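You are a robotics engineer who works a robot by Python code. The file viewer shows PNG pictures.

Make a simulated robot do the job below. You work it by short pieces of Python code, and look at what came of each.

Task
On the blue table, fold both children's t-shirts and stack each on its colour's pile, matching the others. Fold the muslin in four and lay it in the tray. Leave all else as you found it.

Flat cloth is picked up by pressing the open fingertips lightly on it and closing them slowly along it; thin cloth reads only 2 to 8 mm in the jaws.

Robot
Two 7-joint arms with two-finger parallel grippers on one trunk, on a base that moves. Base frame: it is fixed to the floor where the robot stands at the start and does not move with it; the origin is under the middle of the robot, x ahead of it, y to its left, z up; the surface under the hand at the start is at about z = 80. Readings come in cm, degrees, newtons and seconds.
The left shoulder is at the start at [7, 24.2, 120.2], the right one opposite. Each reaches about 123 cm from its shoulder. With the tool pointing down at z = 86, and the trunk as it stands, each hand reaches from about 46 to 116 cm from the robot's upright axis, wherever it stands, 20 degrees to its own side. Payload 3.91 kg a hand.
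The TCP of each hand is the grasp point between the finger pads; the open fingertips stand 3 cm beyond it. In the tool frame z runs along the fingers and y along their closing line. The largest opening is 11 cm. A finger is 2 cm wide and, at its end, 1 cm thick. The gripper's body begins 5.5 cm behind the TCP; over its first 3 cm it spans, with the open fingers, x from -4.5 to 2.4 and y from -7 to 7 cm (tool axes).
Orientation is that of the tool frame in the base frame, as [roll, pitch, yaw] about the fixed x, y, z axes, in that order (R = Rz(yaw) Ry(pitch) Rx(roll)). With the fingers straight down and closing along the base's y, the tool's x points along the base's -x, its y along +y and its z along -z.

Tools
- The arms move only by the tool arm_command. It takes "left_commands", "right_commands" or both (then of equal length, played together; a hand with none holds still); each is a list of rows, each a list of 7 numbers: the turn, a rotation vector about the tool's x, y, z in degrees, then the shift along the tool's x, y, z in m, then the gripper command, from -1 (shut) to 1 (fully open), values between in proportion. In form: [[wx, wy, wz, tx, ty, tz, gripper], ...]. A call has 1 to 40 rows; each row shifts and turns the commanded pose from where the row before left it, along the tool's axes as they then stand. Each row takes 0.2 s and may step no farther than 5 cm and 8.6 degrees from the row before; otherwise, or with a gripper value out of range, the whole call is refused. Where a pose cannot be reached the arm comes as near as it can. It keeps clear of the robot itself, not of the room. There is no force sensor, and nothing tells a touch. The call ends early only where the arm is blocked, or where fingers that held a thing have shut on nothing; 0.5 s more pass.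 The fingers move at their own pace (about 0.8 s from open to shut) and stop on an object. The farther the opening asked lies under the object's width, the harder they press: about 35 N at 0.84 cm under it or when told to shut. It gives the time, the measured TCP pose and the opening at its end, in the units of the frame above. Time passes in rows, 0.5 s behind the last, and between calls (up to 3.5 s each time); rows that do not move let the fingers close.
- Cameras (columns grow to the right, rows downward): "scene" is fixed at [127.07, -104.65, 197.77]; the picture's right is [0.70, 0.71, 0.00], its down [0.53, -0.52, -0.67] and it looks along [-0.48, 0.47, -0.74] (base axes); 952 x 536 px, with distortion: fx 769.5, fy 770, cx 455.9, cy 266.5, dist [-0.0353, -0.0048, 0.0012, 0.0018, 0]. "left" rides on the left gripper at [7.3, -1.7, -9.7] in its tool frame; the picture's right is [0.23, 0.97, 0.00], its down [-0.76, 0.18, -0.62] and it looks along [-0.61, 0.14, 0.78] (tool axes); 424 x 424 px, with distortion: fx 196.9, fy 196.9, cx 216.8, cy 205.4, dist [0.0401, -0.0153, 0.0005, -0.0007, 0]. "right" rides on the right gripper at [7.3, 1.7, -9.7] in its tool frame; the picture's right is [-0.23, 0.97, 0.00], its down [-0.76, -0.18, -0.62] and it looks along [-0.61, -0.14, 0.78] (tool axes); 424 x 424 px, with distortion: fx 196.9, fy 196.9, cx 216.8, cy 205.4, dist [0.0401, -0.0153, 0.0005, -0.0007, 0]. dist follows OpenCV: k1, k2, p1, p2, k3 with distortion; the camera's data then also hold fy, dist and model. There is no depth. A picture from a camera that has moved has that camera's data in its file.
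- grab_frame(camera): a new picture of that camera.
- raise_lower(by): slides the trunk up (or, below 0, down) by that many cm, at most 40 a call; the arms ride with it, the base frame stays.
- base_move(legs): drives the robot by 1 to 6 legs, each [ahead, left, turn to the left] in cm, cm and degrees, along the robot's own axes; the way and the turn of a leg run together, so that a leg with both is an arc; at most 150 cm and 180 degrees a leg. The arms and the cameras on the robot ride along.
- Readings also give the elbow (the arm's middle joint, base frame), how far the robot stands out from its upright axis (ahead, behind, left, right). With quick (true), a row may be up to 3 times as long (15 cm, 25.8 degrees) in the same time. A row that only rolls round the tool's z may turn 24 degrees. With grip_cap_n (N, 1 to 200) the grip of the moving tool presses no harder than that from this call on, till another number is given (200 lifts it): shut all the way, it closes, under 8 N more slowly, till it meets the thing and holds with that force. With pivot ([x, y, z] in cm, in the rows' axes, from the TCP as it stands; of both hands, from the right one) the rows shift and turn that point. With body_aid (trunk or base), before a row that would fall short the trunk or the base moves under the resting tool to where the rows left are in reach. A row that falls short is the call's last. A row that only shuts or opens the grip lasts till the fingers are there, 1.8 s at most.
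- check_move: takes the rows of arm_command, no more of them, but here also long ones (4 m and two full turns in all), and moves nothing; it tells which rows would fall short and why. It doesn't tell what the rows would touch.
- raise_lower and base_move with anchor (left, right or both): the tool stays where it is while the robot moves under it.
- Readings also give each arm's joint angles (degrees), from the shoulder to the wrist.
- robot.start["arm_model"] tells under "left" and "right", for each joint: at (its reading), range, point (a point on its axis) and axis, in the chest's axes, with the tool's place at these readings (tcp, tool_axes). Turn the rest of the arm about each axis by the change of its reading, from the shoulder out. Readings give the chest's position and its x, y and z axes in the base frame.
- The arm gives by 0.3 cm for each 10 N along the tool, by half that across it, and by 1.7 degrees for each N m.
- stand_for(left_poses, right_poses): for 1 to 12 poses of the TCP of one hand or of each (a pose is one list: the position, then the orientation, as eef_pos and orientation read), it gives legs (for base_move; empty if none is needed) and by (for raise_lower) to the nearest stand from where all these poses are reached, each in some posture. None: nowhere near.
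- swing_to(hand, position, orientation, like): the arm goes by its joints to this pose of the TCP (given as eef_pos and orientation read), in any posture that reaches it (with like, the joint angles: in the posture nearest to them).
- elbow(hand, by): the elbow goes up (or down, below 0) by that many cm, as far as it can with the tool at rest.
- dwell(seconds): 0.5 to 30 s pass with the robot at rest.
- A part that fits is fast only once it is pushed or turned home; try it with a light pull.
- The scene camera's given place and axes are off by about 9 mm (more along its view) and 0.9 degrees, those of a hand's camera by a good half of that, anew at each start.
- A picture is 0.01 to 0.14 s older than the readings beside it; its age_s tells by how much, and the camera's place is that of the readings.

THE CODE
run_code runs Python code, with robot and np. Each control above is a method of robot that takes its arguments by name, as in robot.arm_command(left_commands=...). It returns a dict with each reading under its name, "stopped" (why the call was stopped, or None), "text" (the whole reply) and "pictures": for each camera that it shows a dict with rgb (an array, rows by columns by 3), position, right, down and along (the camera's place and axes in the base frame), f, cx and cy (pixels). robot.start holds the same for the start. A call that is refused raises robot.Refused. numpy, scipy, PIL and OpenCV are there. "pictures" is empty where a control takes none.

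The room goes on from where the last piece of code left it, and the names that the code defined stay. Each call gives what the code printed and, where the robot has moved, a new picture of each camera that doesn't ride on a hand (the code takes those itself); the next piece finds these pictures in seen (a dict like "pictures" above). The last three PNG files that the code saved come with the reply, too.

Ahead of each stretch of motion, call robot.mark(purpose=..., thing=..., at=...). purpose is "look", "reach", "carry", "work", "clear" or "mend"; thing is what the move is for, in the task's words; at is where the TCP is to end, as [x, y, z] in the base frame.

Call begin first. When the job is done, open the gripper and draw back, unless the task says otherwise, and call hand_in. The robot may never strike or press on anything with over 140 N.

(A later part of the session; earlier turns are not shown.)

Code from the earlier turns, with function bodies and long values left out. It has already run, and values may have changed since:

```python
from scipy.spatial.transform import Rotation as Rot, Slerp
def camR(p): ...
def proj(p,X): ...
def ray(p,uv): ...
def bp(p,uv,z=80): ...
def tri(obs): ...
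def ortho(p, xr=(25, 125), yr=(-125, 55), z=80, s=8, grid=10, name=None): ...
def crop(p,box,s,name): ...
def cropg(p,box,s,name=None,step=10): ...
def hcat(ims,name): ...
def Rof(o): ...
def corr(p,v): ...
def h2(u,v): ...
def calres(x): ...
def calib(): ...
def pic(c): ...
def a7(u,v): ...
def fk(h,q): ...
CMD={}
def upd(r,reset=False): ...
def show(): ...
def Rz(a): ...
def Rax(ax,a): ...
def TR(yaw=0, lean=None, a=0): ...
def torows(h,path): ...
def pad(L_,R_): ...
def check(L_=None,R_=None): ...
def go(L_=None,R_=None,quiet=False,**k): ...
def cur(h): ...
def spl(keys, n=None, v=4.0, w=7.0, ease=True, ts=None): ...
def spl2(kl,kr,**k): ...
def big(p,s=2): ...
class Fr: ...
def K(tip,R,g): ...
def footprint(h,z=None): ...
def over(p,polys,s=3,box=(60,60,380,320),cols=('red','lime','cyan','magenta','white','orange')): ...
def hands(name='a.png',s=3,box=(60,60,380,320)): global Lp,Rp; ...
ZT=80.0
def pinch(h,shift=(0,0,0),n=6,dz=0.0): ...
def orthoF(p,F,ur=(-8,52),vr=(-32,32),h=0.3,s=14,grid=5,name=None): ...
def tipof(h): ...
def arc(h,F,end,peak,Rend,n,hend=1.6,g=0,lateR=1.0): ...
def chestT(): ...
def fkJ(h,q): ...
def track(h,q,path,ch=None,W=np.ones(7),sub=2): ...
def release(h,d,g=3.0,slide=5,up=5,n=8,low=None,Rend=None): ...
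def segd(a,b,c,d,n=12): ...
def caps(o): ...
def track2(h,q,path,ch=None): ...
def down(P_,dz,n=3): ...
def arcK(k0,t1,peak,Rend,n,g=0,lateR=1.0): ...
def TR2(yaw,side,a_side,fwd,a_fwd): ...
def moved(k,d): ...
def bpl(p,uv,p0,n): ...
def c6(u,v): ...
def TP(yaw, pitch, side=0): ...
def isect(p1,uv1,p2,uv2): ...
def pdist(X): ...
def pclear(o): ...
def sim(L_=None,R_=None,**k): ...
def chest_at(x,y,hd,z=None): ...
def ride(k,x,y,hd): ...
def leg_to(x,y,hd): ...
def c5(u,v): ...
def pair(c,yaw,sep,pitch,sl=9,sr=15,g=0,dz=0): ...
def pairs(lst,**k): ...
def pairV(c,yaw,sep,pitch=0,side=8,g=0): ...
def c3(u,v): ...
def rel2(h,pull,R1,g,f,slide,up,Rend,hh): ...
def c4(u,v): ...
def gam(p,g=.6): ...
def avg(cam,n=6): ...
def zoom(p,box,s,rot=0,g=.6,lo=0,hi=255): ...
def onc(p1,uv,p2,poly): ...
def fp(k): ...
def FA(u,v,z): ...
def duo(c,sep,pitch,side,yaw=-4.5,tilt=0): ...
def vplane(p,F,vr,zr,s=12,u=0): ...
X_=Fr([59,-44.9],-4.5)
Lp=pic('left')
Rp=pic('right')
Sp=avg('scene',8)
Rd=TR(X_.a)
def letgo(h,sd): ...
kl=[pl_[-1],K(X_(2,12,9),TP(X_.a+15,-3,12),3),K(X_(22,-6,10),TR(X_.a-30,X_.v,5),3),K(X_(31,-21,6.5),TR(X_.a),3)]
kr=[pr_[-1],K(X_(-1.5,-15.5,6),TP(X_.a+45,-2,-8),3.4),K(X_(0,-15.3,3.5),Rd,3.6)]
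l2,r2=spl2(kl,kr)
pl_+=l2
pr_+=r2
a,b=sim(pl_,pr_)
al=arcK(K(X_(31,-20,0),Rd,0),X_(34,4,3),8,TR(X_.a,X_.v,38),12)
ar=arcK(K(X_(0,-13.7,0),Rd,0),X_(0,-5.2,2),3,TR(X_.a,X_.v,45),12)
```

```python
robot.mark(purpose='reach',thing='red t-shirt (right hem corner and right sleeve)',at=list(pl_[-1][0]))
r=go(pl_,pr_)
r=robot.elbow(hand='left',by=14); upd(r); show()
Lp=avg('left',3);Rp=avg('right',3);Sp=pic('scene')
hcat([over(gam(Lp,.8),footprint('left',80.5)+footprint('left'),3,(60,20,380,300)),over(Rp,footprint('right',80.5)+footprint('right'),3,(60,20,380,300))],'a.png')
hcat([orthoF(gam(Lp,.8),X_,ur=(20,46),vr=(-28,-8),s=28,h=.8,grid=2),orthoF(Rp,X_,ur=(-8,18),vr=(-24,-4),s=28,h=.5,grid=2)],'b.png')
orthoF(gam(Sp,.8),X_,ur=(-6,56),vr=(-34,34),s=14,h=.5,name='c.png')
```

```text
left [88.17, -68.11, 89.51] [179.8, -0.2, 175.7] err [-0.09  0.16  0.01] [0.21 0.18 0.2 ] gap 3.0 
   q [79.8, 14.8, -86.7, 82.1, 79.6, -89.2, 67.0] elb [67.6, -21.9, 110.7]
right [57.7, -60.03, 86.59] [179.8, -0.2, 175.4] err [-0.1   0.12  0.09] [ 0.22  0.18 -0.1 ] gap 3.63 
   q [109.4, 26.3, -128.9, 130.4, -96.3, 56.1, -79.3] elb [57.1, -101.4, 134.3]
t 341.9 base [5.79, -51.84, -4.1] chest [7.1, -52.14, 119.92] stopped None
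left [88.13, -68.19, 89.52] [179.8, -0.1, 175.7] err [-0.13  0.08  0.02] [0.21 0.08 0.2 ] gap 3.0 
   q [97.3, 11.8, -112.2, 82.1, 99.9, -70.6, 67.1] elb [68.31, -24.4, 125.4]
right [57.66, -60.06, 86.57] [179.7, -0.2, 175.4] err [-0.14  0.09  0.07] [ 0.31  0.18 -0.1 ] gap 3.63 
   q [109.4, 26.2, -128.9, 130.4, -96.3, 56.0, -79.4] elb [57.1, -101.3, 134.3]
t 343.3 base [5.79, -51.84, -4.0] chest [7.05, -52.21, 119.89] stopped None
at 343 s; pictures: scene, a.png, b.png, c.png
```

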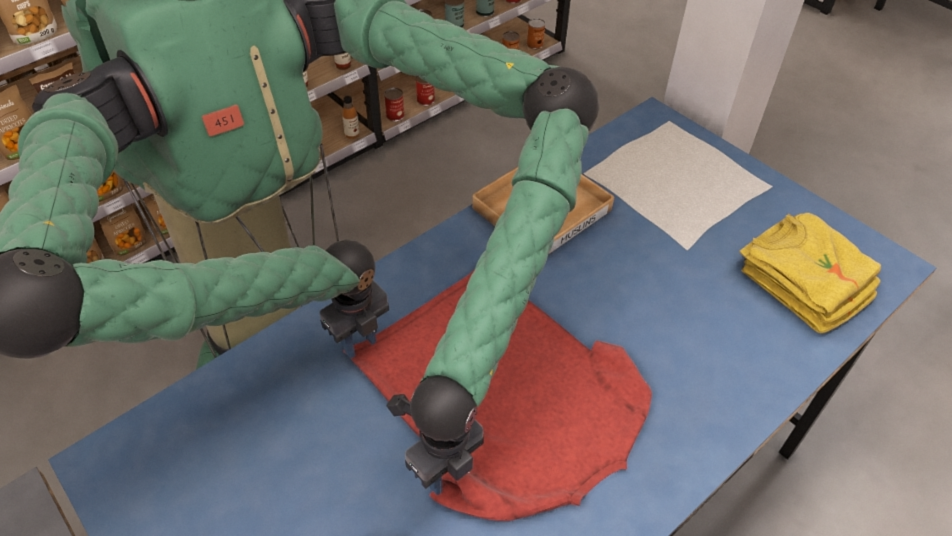

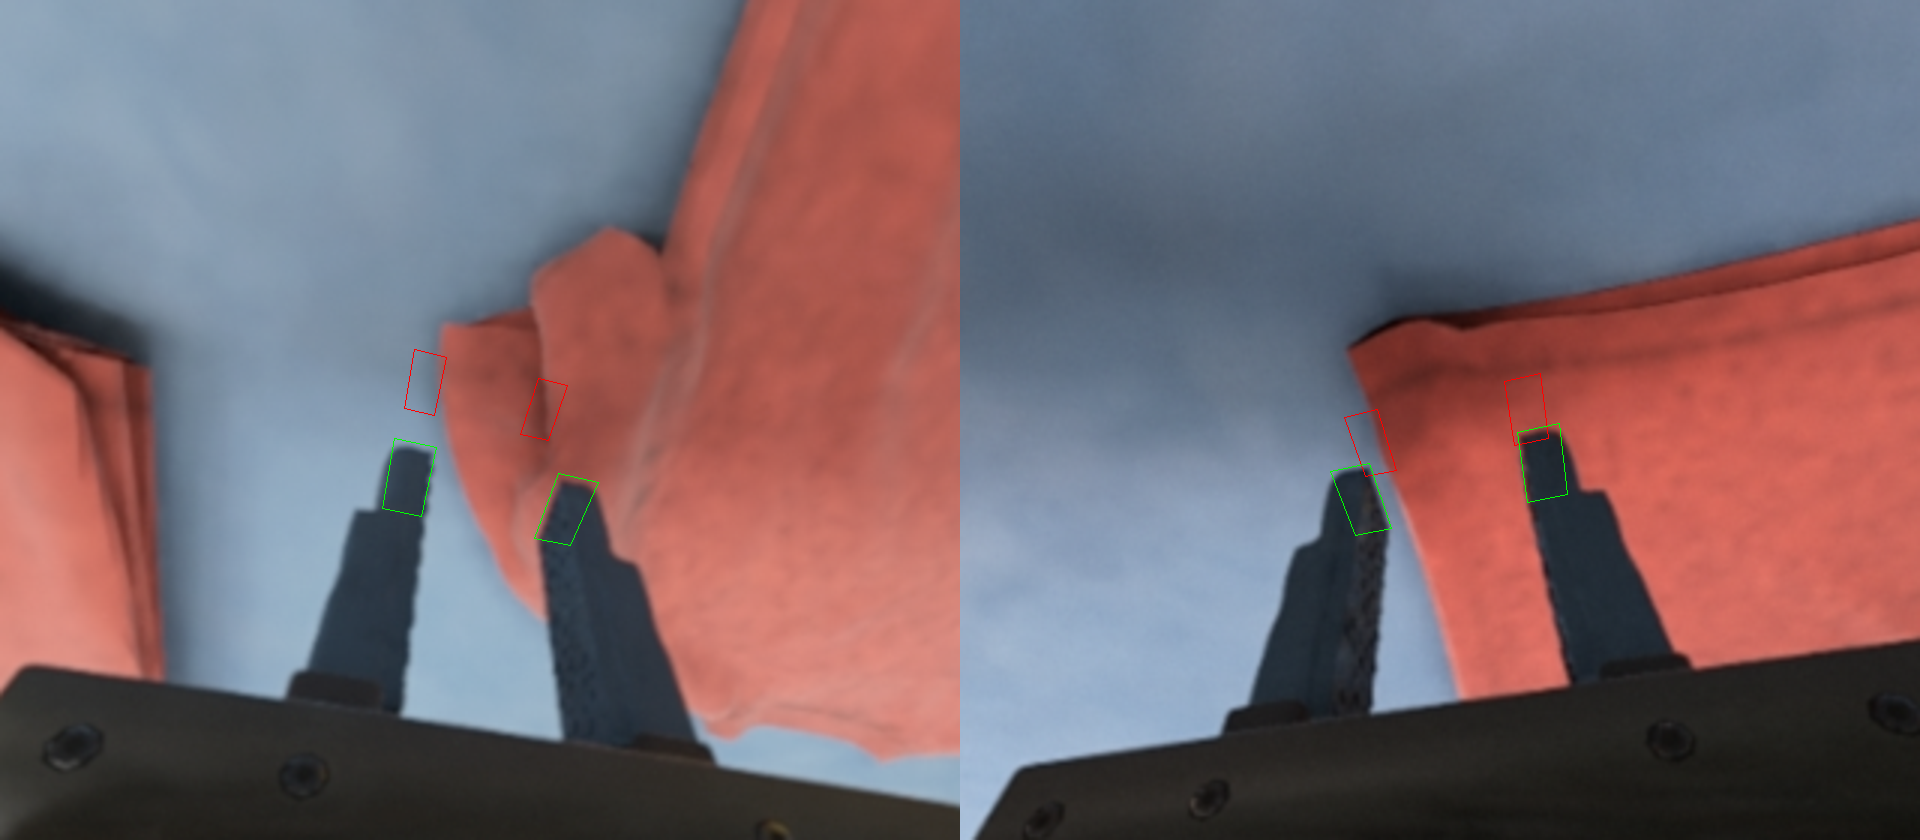

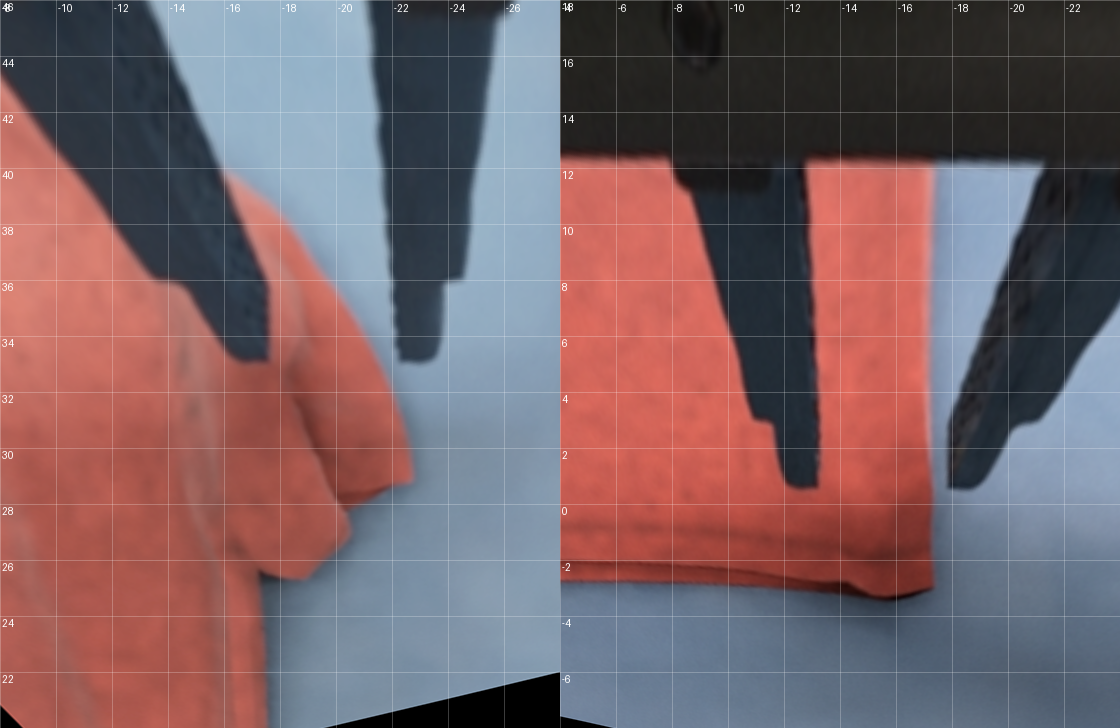

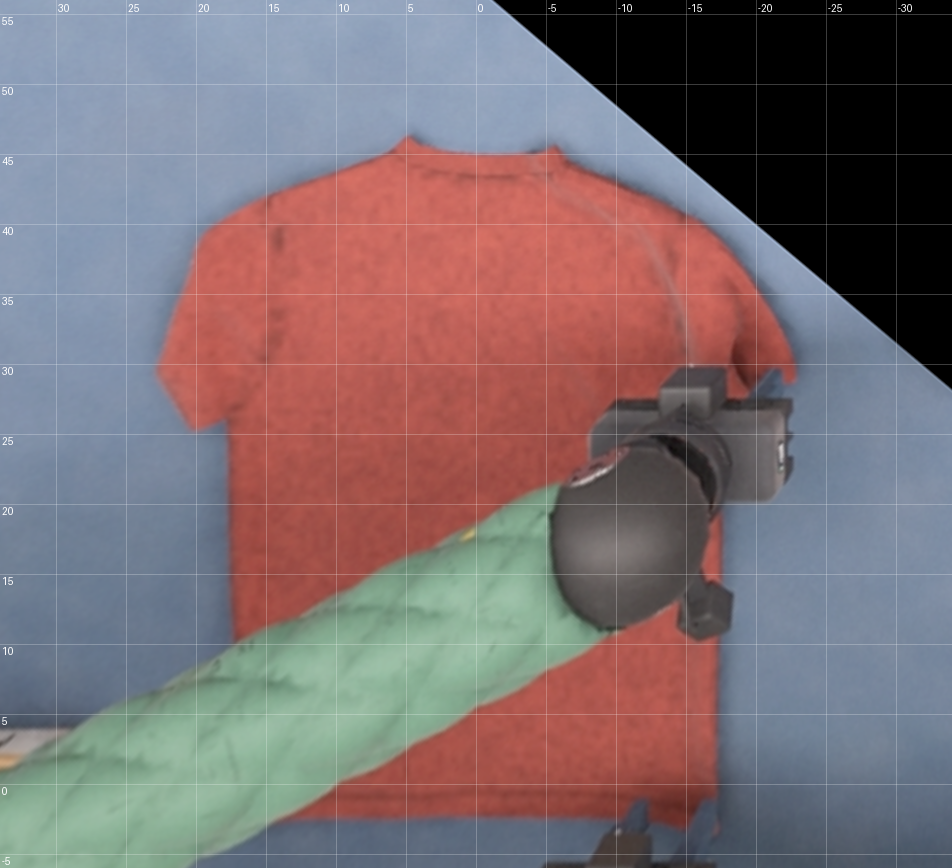

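```python
ya=X_.a+16; vs_=Rz(ya)[:,1]; RS=TR(ya,-vs_,3)
pl_,pr_=spl2([cur('left'),K(X_(30.9,-21.7,2.8),RS,2.9),K(X_(30.7,-21.35,-.1),RS,2.9)],[cur('right'),K(X_(-.5,-15.1,1.8),Rd,3.6),K(X_(-.6,-15.1,-.1),Rd,3.6)],v=1.2)
r=go(pl_,pr_); Lp=pic('left'); over(gam(Lp,.8),[],3,(100,60,340,260)).save('b.png')
r=go(pinch('left',1.2*vs_,n=5),pinch('right',1.6*X_.v,n=5)); hands()
print(X_.inv(tipof('left')),X_.inv(tipof('right')))
```

```text
left [87.86, -68.67, 83.17] [176.7, 0.0, -168.7] err [-0.1   0.08  0.27] [ 0.29  0.06 -0.2 ] gap 3.0 
   q [93.8, 9.0, -115.1, 78.7, 98.1, -69.9, 82.9] elb [68.7, -27.0, 122.1]
right [57.1, -59.74, 83.19] [179.8, 0.1, 175.4] err [-0.12  0.17  0.29] [ 0.19 -0.12 -0.1 ] gap 3.5 
   q [103.7, 26.7, -127.6, 129.6, -101.7, 58.3, -77.2] elb [58.1, -101.8, 129.7]
t 345.5 base [5.79, -51.84, -4.0] chest [6.98, -52.19, 119.99] stopped None
left [87.65, -67.57, 83.24] [176.9, -0.2, -168.5] err [-0.07  0.    0.34] [ 0.06  0.22 -0.  ] gap 0.25 
   q [94.4, 10.1, -115.6, 80.1, 98.4, -69.2, 83.1] elb [68.7, -26.0, 122.5]
right [57.26, -58.19, 83.22] [179.7, -0.1, 175.3] err [-0.08  0.12  0.32] [ 0.31  0.08 -0.2 ] gap 0.4 
   q [103.2, 25.2, -126.5, 128.7, -100.9, 58.5, -76.6] elb [58.8, -100.5, 129.3]
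t 347.0 base [5.79, -51.84, -4.1] chest [6.99, -52.16, 119.92] stopped None
[ 30.37 -20.2 ] [ -0.6 -13.5]
at 347 s; pictures: scene, b.png, a.png
```

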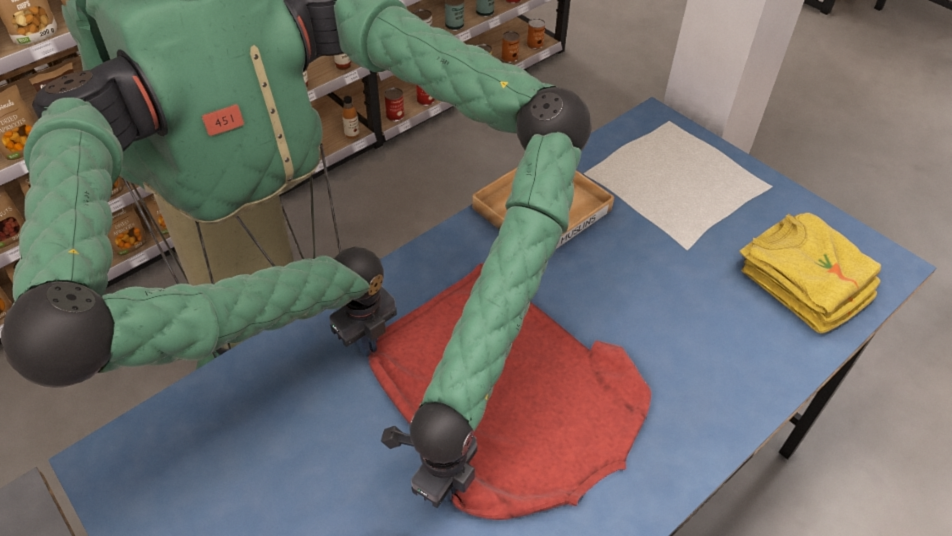

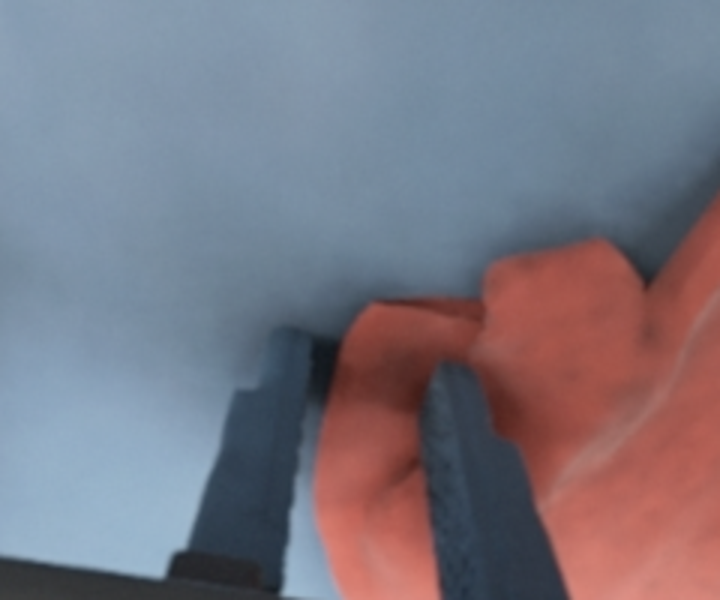

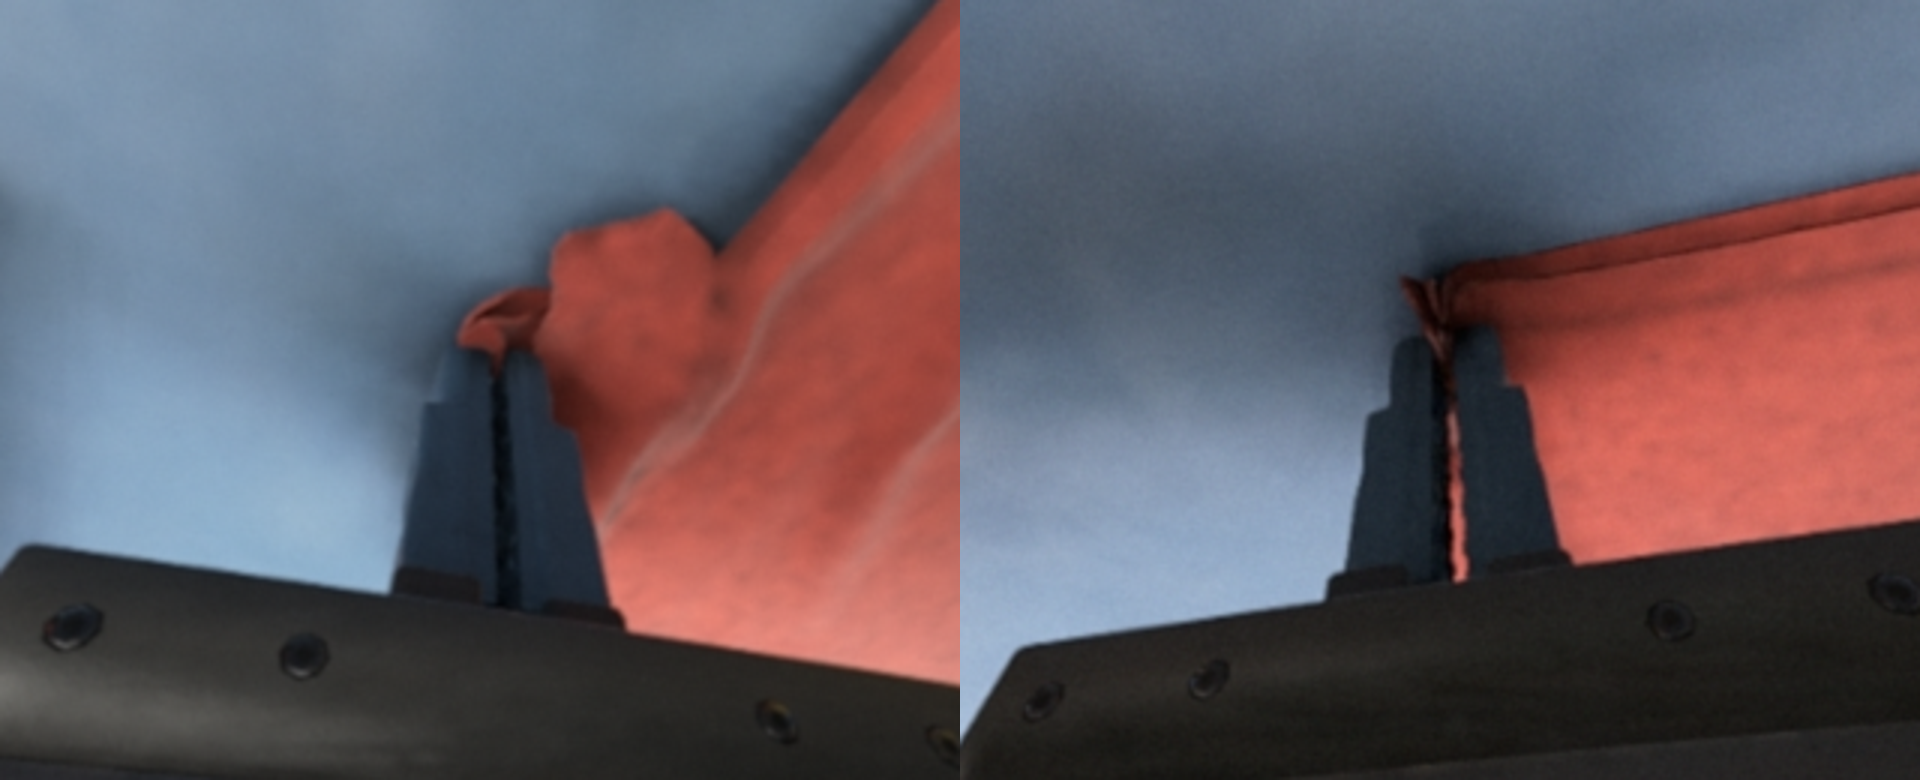

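```python
def dirX(a): return Rz(X_.a+a)[:,1]
kl=[cur('left'),K(X_(31.8,-21.8,4),TR(X_.a+16),0),K(X_(33,-17.5,10),TR(X_.a+8,dirX(0),8),0),K(X_(33.2,-9.5,12.6),TR(X_.a-10,dirX(-10),16),0),K(X_(33.2,-1.5,8.8),TR(X_.a-28,dirX(-25),24),0),K(X_(33.1,3.2,2.4),TR(X_.a-42,dirX(-35),28),0)]
pl_=spl(kl,n=18); pr_=arcK(cur('right'),X_(-.6,-5.7,2.0),2.6,TR(X_.a,X_.v,45),18)
a,b=sim(pl_,pr_); check(pl_,pr_)
robot.mark(purpose='work',thing='red t-shirt (fold the right side in)',at=list(pl_[-1][0]))
r=go(pl_,pr_); hands(box=(0,0,424,320),s=2)
Sp=pic('scene'); hcat([orthoF(gam(p,.8),X_,ur=(-6,50),vr=(-20,26),s=14,h=.8) for p in (Sp,Lp,Rp)],'b.png')
```

```text
min clearance 14.1 (parts 1,1) at row 0
L elbow min z 113.5 at [ 62.71  -3.71 113.55] end [ 62.71  -3.71 113.55] miss 0.0 
   qmin [  83.    9. -115.   76.   99.  -75.   -7.] qmax [ 96.  35. -98.  85. 116. -67.  82.] qend [ 83.  35. -98.  76. 116. -75.  -7.]
R elbow min z 129.2 at [ 59.11 -99.96 129.18] end [ 64.03 -71.82 131.15] miss 0.0 
   qmin [ 103.   -6. -129.  108. -100.   59.  -78.] qmax [ 107.   25. -126.  127.  -74.   91.  -77.] qend [ 105.   -6. -129.  108.  -74.   91.  -77.]
pillar clearance 42.5 at row 15
left 18 rows; max step 0.033 5.1
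right 18 rows; max step 0.013 4.0
every row is in reach
left [92.99, -43.14, 85.08] [-152.0, 3.2, 134.3] err [-0.15  0.08  0.03] [-0.07  0.18 -0.02] gap 0.23 
   q [83.2, 35.8, -97.9, 78.7, 115.2, -74.6, -5.8] elb [62.1, -3.0, 114.2]
right [58.09, -48.26, 84.17] [-135.0, 0.1, 175.4] err [-0.03  0.16  0.05] [-0.01 -0.1  -0.1 ] gap 0.36 
   q [105.1, -6.0, -128.6, 109.1, -74.0, 90.9, -75.5] elb [63.8, -71.9, 131.8]
t 351.8 base [5.79, -51.84, -4.0] chest [7.15, -51.65, 120.02] stopped None
at 352 s; pictures: scene, a.png, b.png
```

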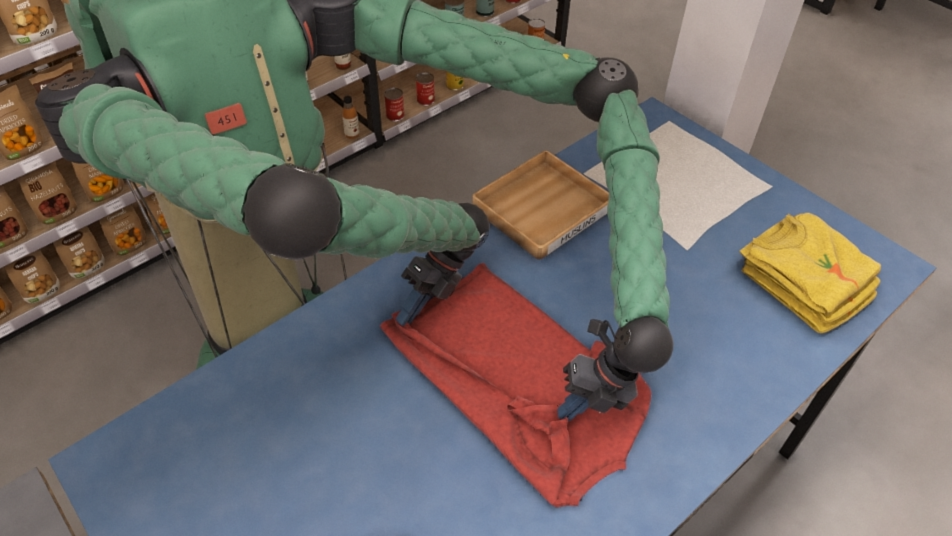

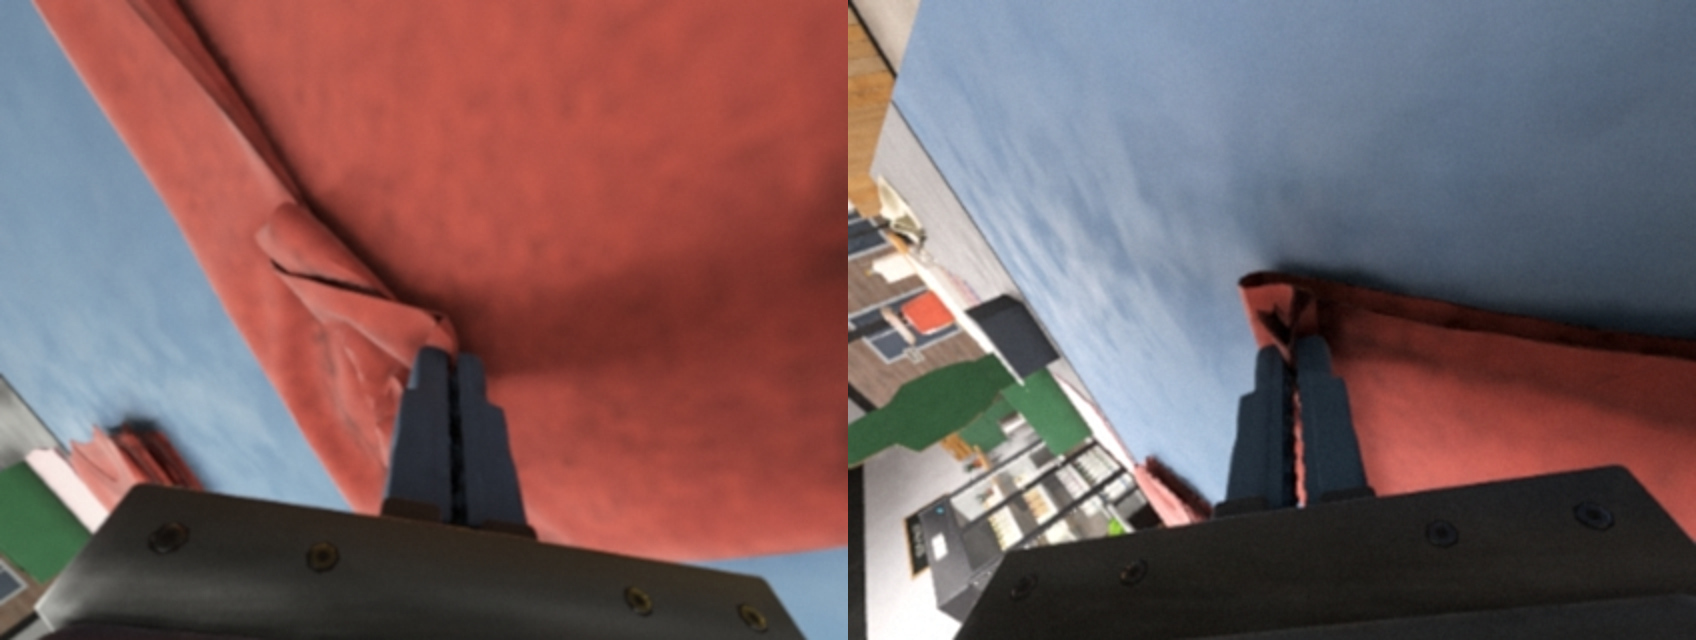

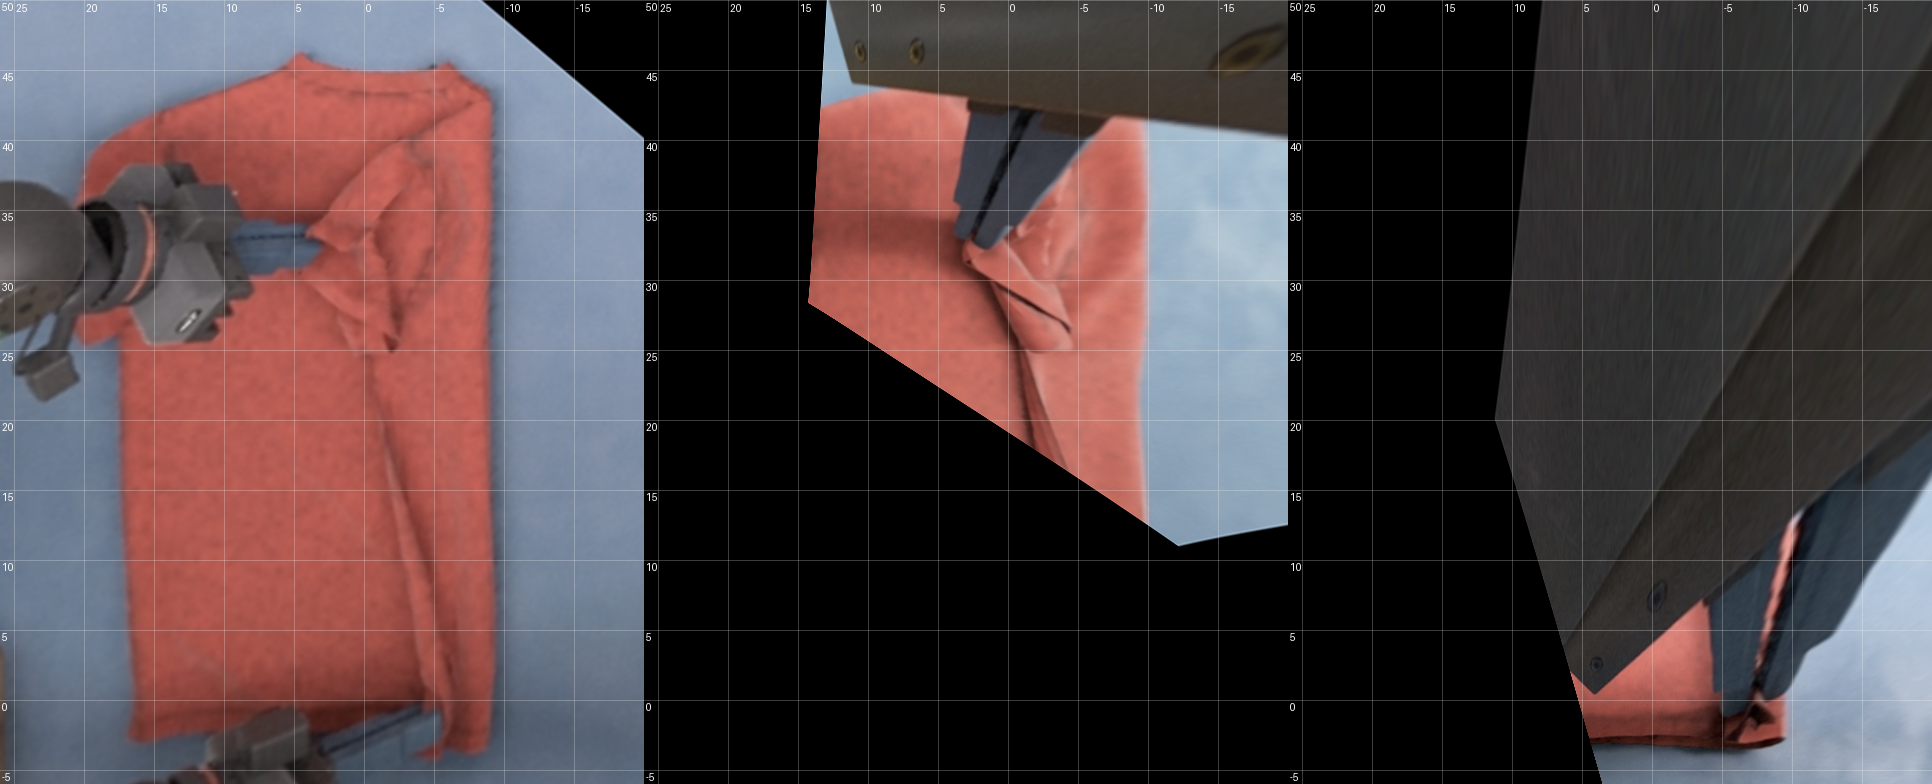

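```python
Sp=avg('scene',6); Lp=avg('left',3)
hcat([cropg(gam(Sp,.9),(490,380,600,515),7,step=10),cropg(gam(Lp,.8),(110,80,250,260),5,step=10)],'a.png')
print(tri([(Lp,(127,118)),(Sp,(508,407))]))
```

```text
(array([ 84.39, -49.67,  82.2 ]), [np.float64(0.13021458295119293), np.float64(0.13021458295121066)])
at 352 s; pictures: a.png
```

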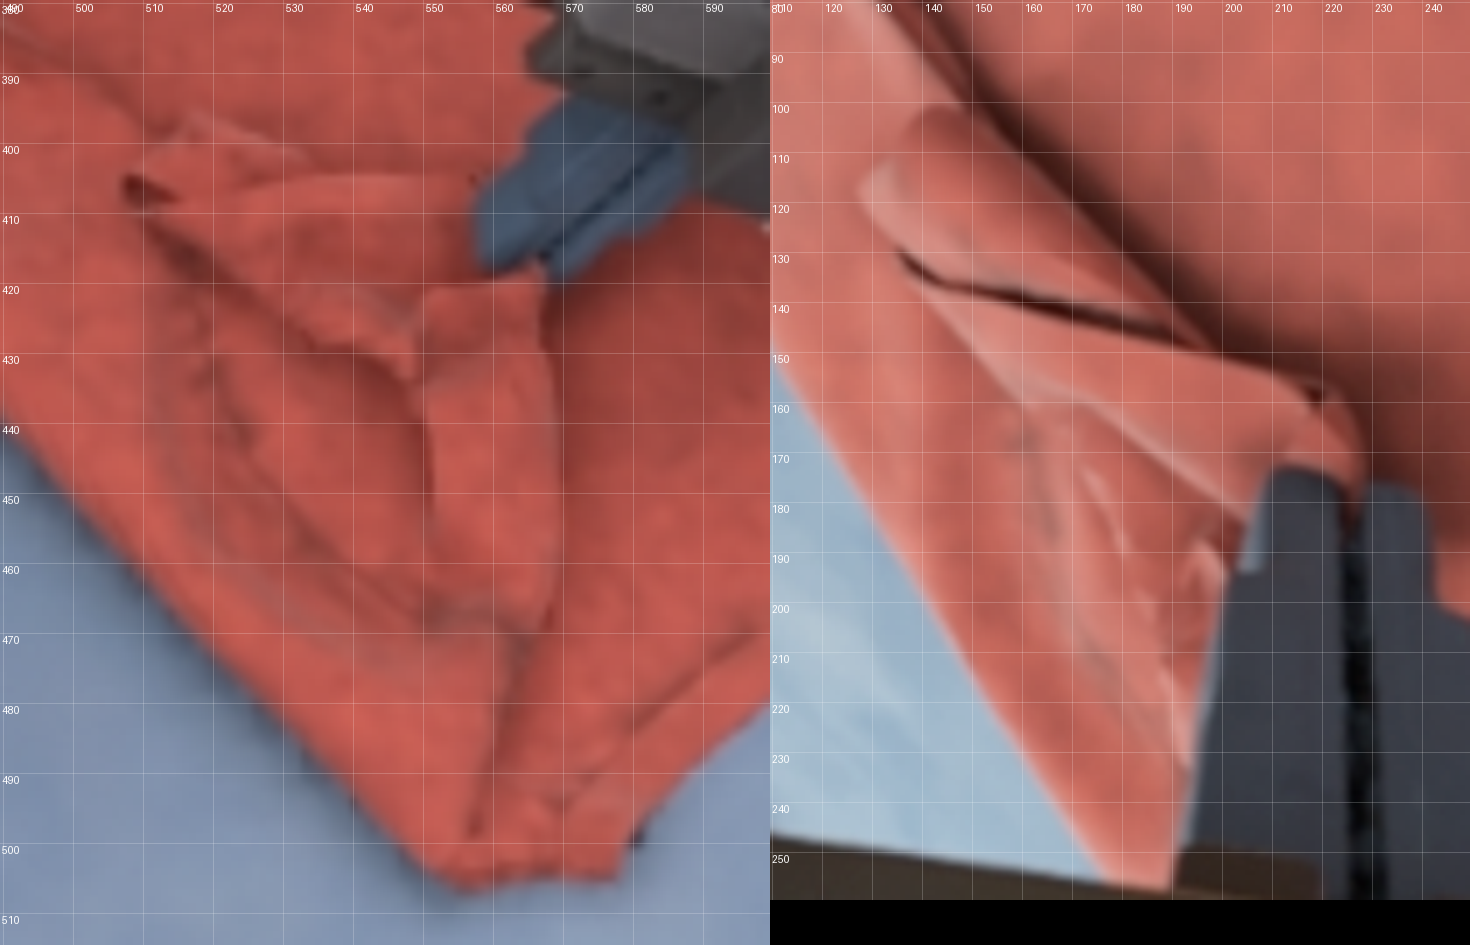

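```python
RE=TR(X_.a-40,dirX(-25),30)
pl_=spl([cur('left'),K(X_(33.5,5,3.2),RE,0),K(X_(33.8,6.6,2.0),RE,0)],n=5)
r=go(pl_); Lp=pic('left'); Sp=avg('scene',3)
hcat([cropg(gam(Sp,.9),(490,370,610,515),6,step=10),cropg(gam(Lp,.8),(80,60,260,260),4,step=10),orthoF(gam(Sp,.8),X_,ur=(15,50),vr=(-14,20),s=24,h=.8)],'a.png')
```

```text
left [93.82, -39.49, 84.61] [-150.7, 7.5, 137.4] err [-0.13  0.18  0.01] [-0.16  0.05 -0.06] gap 0.23 
   q [82.2, 39.6, -97.0, 79.5, 116.5, -70.9, -8.4] elb [60.3, 0.2, 113.5]
right [58.12, -48.24, 84.19] [-135.0, 0.1, 175.4] err [-0.    0.18  0.07] [-0.01 -0.1  -0.1 ] gap 0.36 
   q [105.3, -5.9, -128.4, 109.3, -73.9, 91.0, -75.6] elb [63.7, -72.0, 131.8]
t 353.0 base [5.79, -51.84, -4.0] chest [7.16, -51.6, 119.77] stopped None
at 353 s; pictures: scene
```

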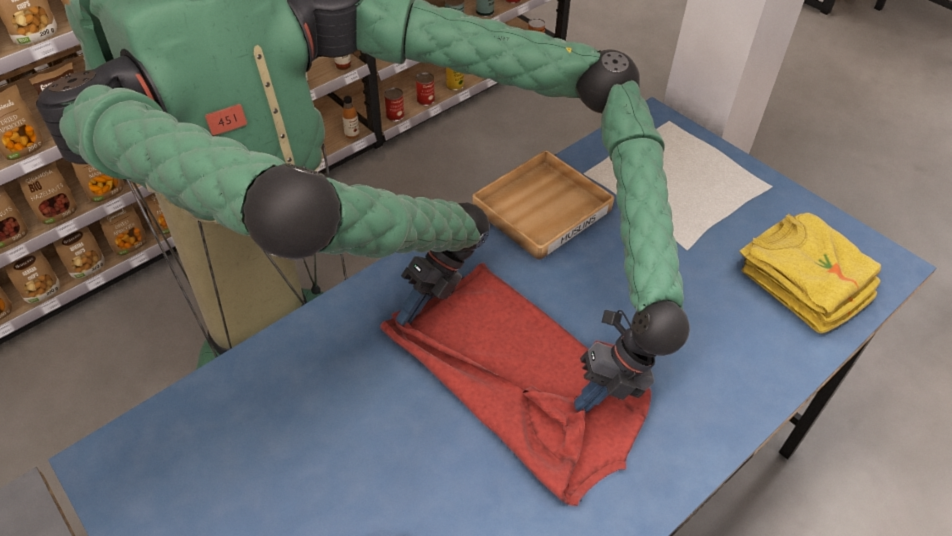

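```python
hcat([cropg(gam(Sp,.9),(490,370,610,515),6,step=10),cropg(gam(Lp,.8),(80,60,260,260),4,step=10),orthoF(gam(Sp,.8),X_,ur=(-5,50),vr=(-14,24),s=16,h=.8)],'a.png')
import os; print(os.listdir('.'))
```

```text
['now.json', '.link', 'left0.png', 'o_scene.png', '.new', 'a.png', '.mark', 'o_left.png', 'c.png', 's.png', '.shown', 'right0.png', 'scene0.png', 'printed.txt', 'pics', 'o_right.png', 'b.png']
at 353 s; pictures: none, as the robot has not moved
```

```python
hcat([cropg(gam(Sp,.9),(490,370,610,515),6,step=10),orthoF(gam(Sp,.8),X_,ur=(-5,50),vr=(-14,24),s=16,h=.8)],'a.png')
```

```text
at 353 s; pictures: a.png
```

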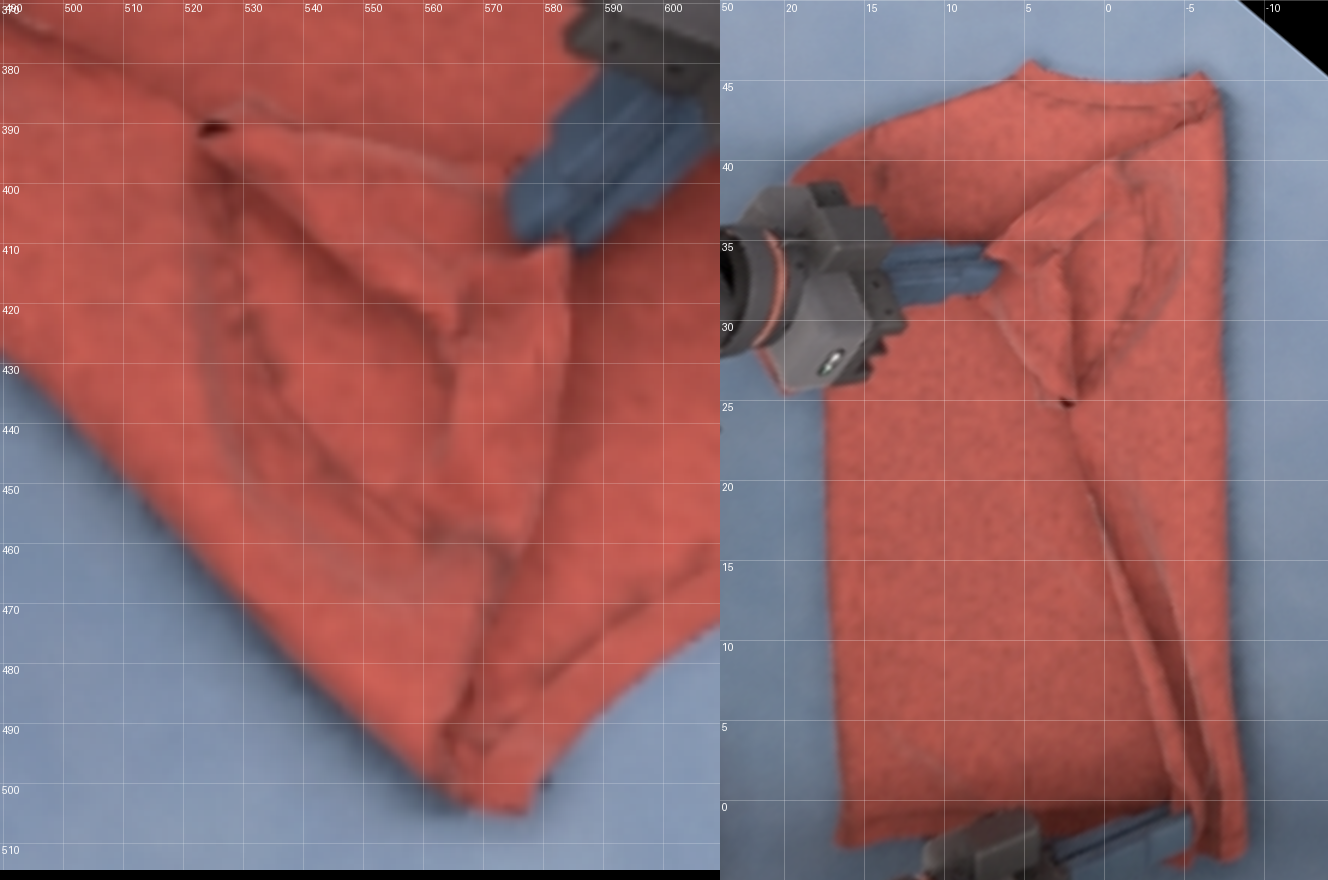

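```python
pl_=spl([cur('left'),K(X_(33.4,3.6,3.6),RE,0),K(X_(33.0,1.4,3.6),RE,0),K(X_(33.0,1.6,2.4),RE,0)],n=7)
pr_=spl([cur('right'),K(X_(-.6,-6.4,2.0),TR(X_.a,X_.v,45),0)],n=7)
robot.mark(purpose='mend',thing='red t-shirt (let the right fold roll out to the pile\'s width)',at=list(pl_[-1][0]))
r=go(pl_,pr_); Lp=pic('left'); Rp=pic('right'); Sp=avg('scene',3)
hcat([orthoF(gam(p,.8),X_,ur=(-5,50),vr=(-14,24),s=16,h=.8) for p in (Sp,Lp,Rp)],'a.png')
```

```text
left [92.64, -44.43, 84.96] [-150.8, 7.5, 137.4] err [-0.12  0.16 -0.04] [-0.08 -0.01 -0.04] gap 0.23 
   q [82.1, 37.0, -96.8, 81.1, 115.2, -69.2, -4.3] elb [61.5, -2.0, 113.5]
right [58.04, -48.92, 84.19] [-135.0, 0.1, 175.3] err [-0.03  0.2   0.07] [-0.01 -0.1  -0.2 ] gap 0.36 
   q [105.2, -5.5, -128.8, 109.8, -74.3, 90.7, -75.4] elb [63.8, -72.4, 131.9]
t 355.1 base [5.79, -51.84, -4.0] chest [7.15, -51.62, 120.05] stopped None
at 355 s; pictures: scene, a.png
```

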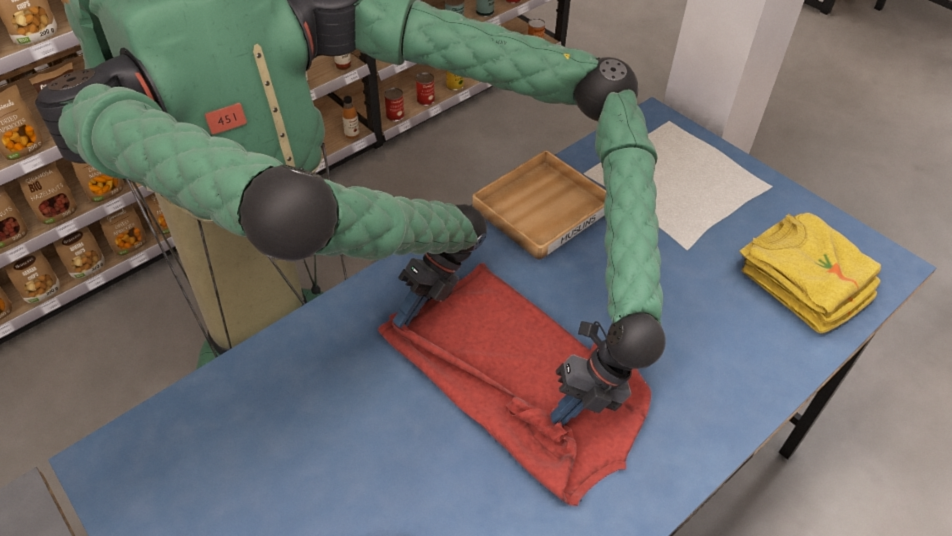

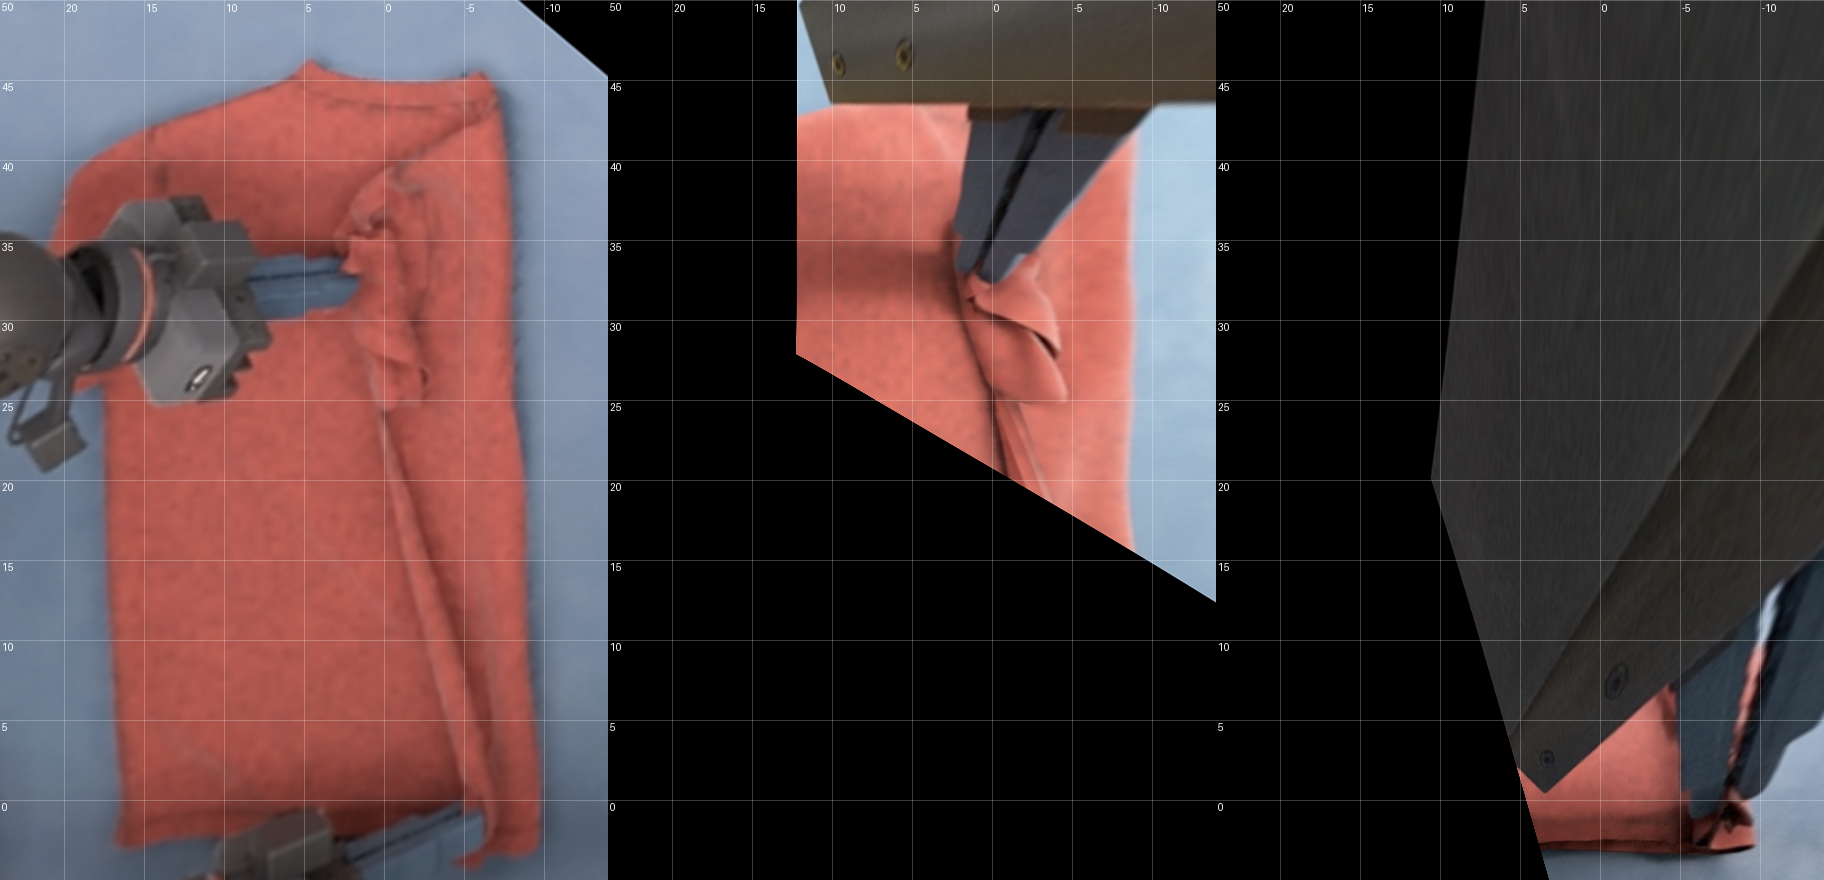

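```python
kl=[cur('left'),K(X_(33.2,-3,9),TR(X_.a-25,dirX(-20),20),0),K(X_(33.3,-11,13),TR(X_.a-12,dirX(-10),8),0),K(X_(33.3,-15,12.3),TR(X_.a-8),0)]
pl_=spl(kl,v=3.2); a,b=sim(pl_)
r=go(pl_); Lp=pic('left'); Sp=avg('scene',3)
hcat([big(gam(Lp,.8),2),orthoF(gam(Sp,.8),X_,ur=(-5,50),vr=(-20,24),s=16,h=.5)],'a.png')
```

```text
min clearance 11.3 (parts 1,1) at row 8
L elbow min z 113.4 at [ 62.51  -2.51 113.37] end [ 68.08 -19.68 126.47] miss 0.0 
   qmin [  83.   16. -109.   80.  101.  -75.   -2.] qmax [ 99.  35. -97.  85. 115. -69.  54.] qend [  99.   16. -109.   81.  101.  -75.   54.]
R elbow min z 131.6 at [ 64.22 -72.11 131.55] end [ 64.22 -72.11 131.55] miss 0.0 
   qmin [ 105.   -5. -129.  109.  -75.   90.  -77.] qmax [ 105.   -5. -129.  109.  -75.   90.  -77.] qend [ 105.   -5. -129.  109.  -75.   90.  -77.]
pillar clearance 41.3 at row 0
left [90.9, -62.39, 95.23] [180.0, -0.2, 167.5] err [-0.12  0.08 -0.07] [0.04 0.2  0.  ] gap 0.23 
   q [99.2, 17.4, -108.9, 83.3, 100.5, -75.1, 54.7] elb [67.5, -19.2, 127.3]
right [58.01, -48.97, 84.17] [-135.0, 0.1, 175.4] err [-0.06  0.15  0.05] [-0.01 -0.1  -0.1 ] gap 0.36 
   q [105.2, -5.6, -128.8, 109.7, -74.2, 90.9, -75.4] elb [63.8, -72.3, 131.9]
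t 357.9 base [5.79, -51.84, -4.1] chest [7.16, -51.86, 119.98] stopped None
at 358 s; pictures: scene, a.png
```

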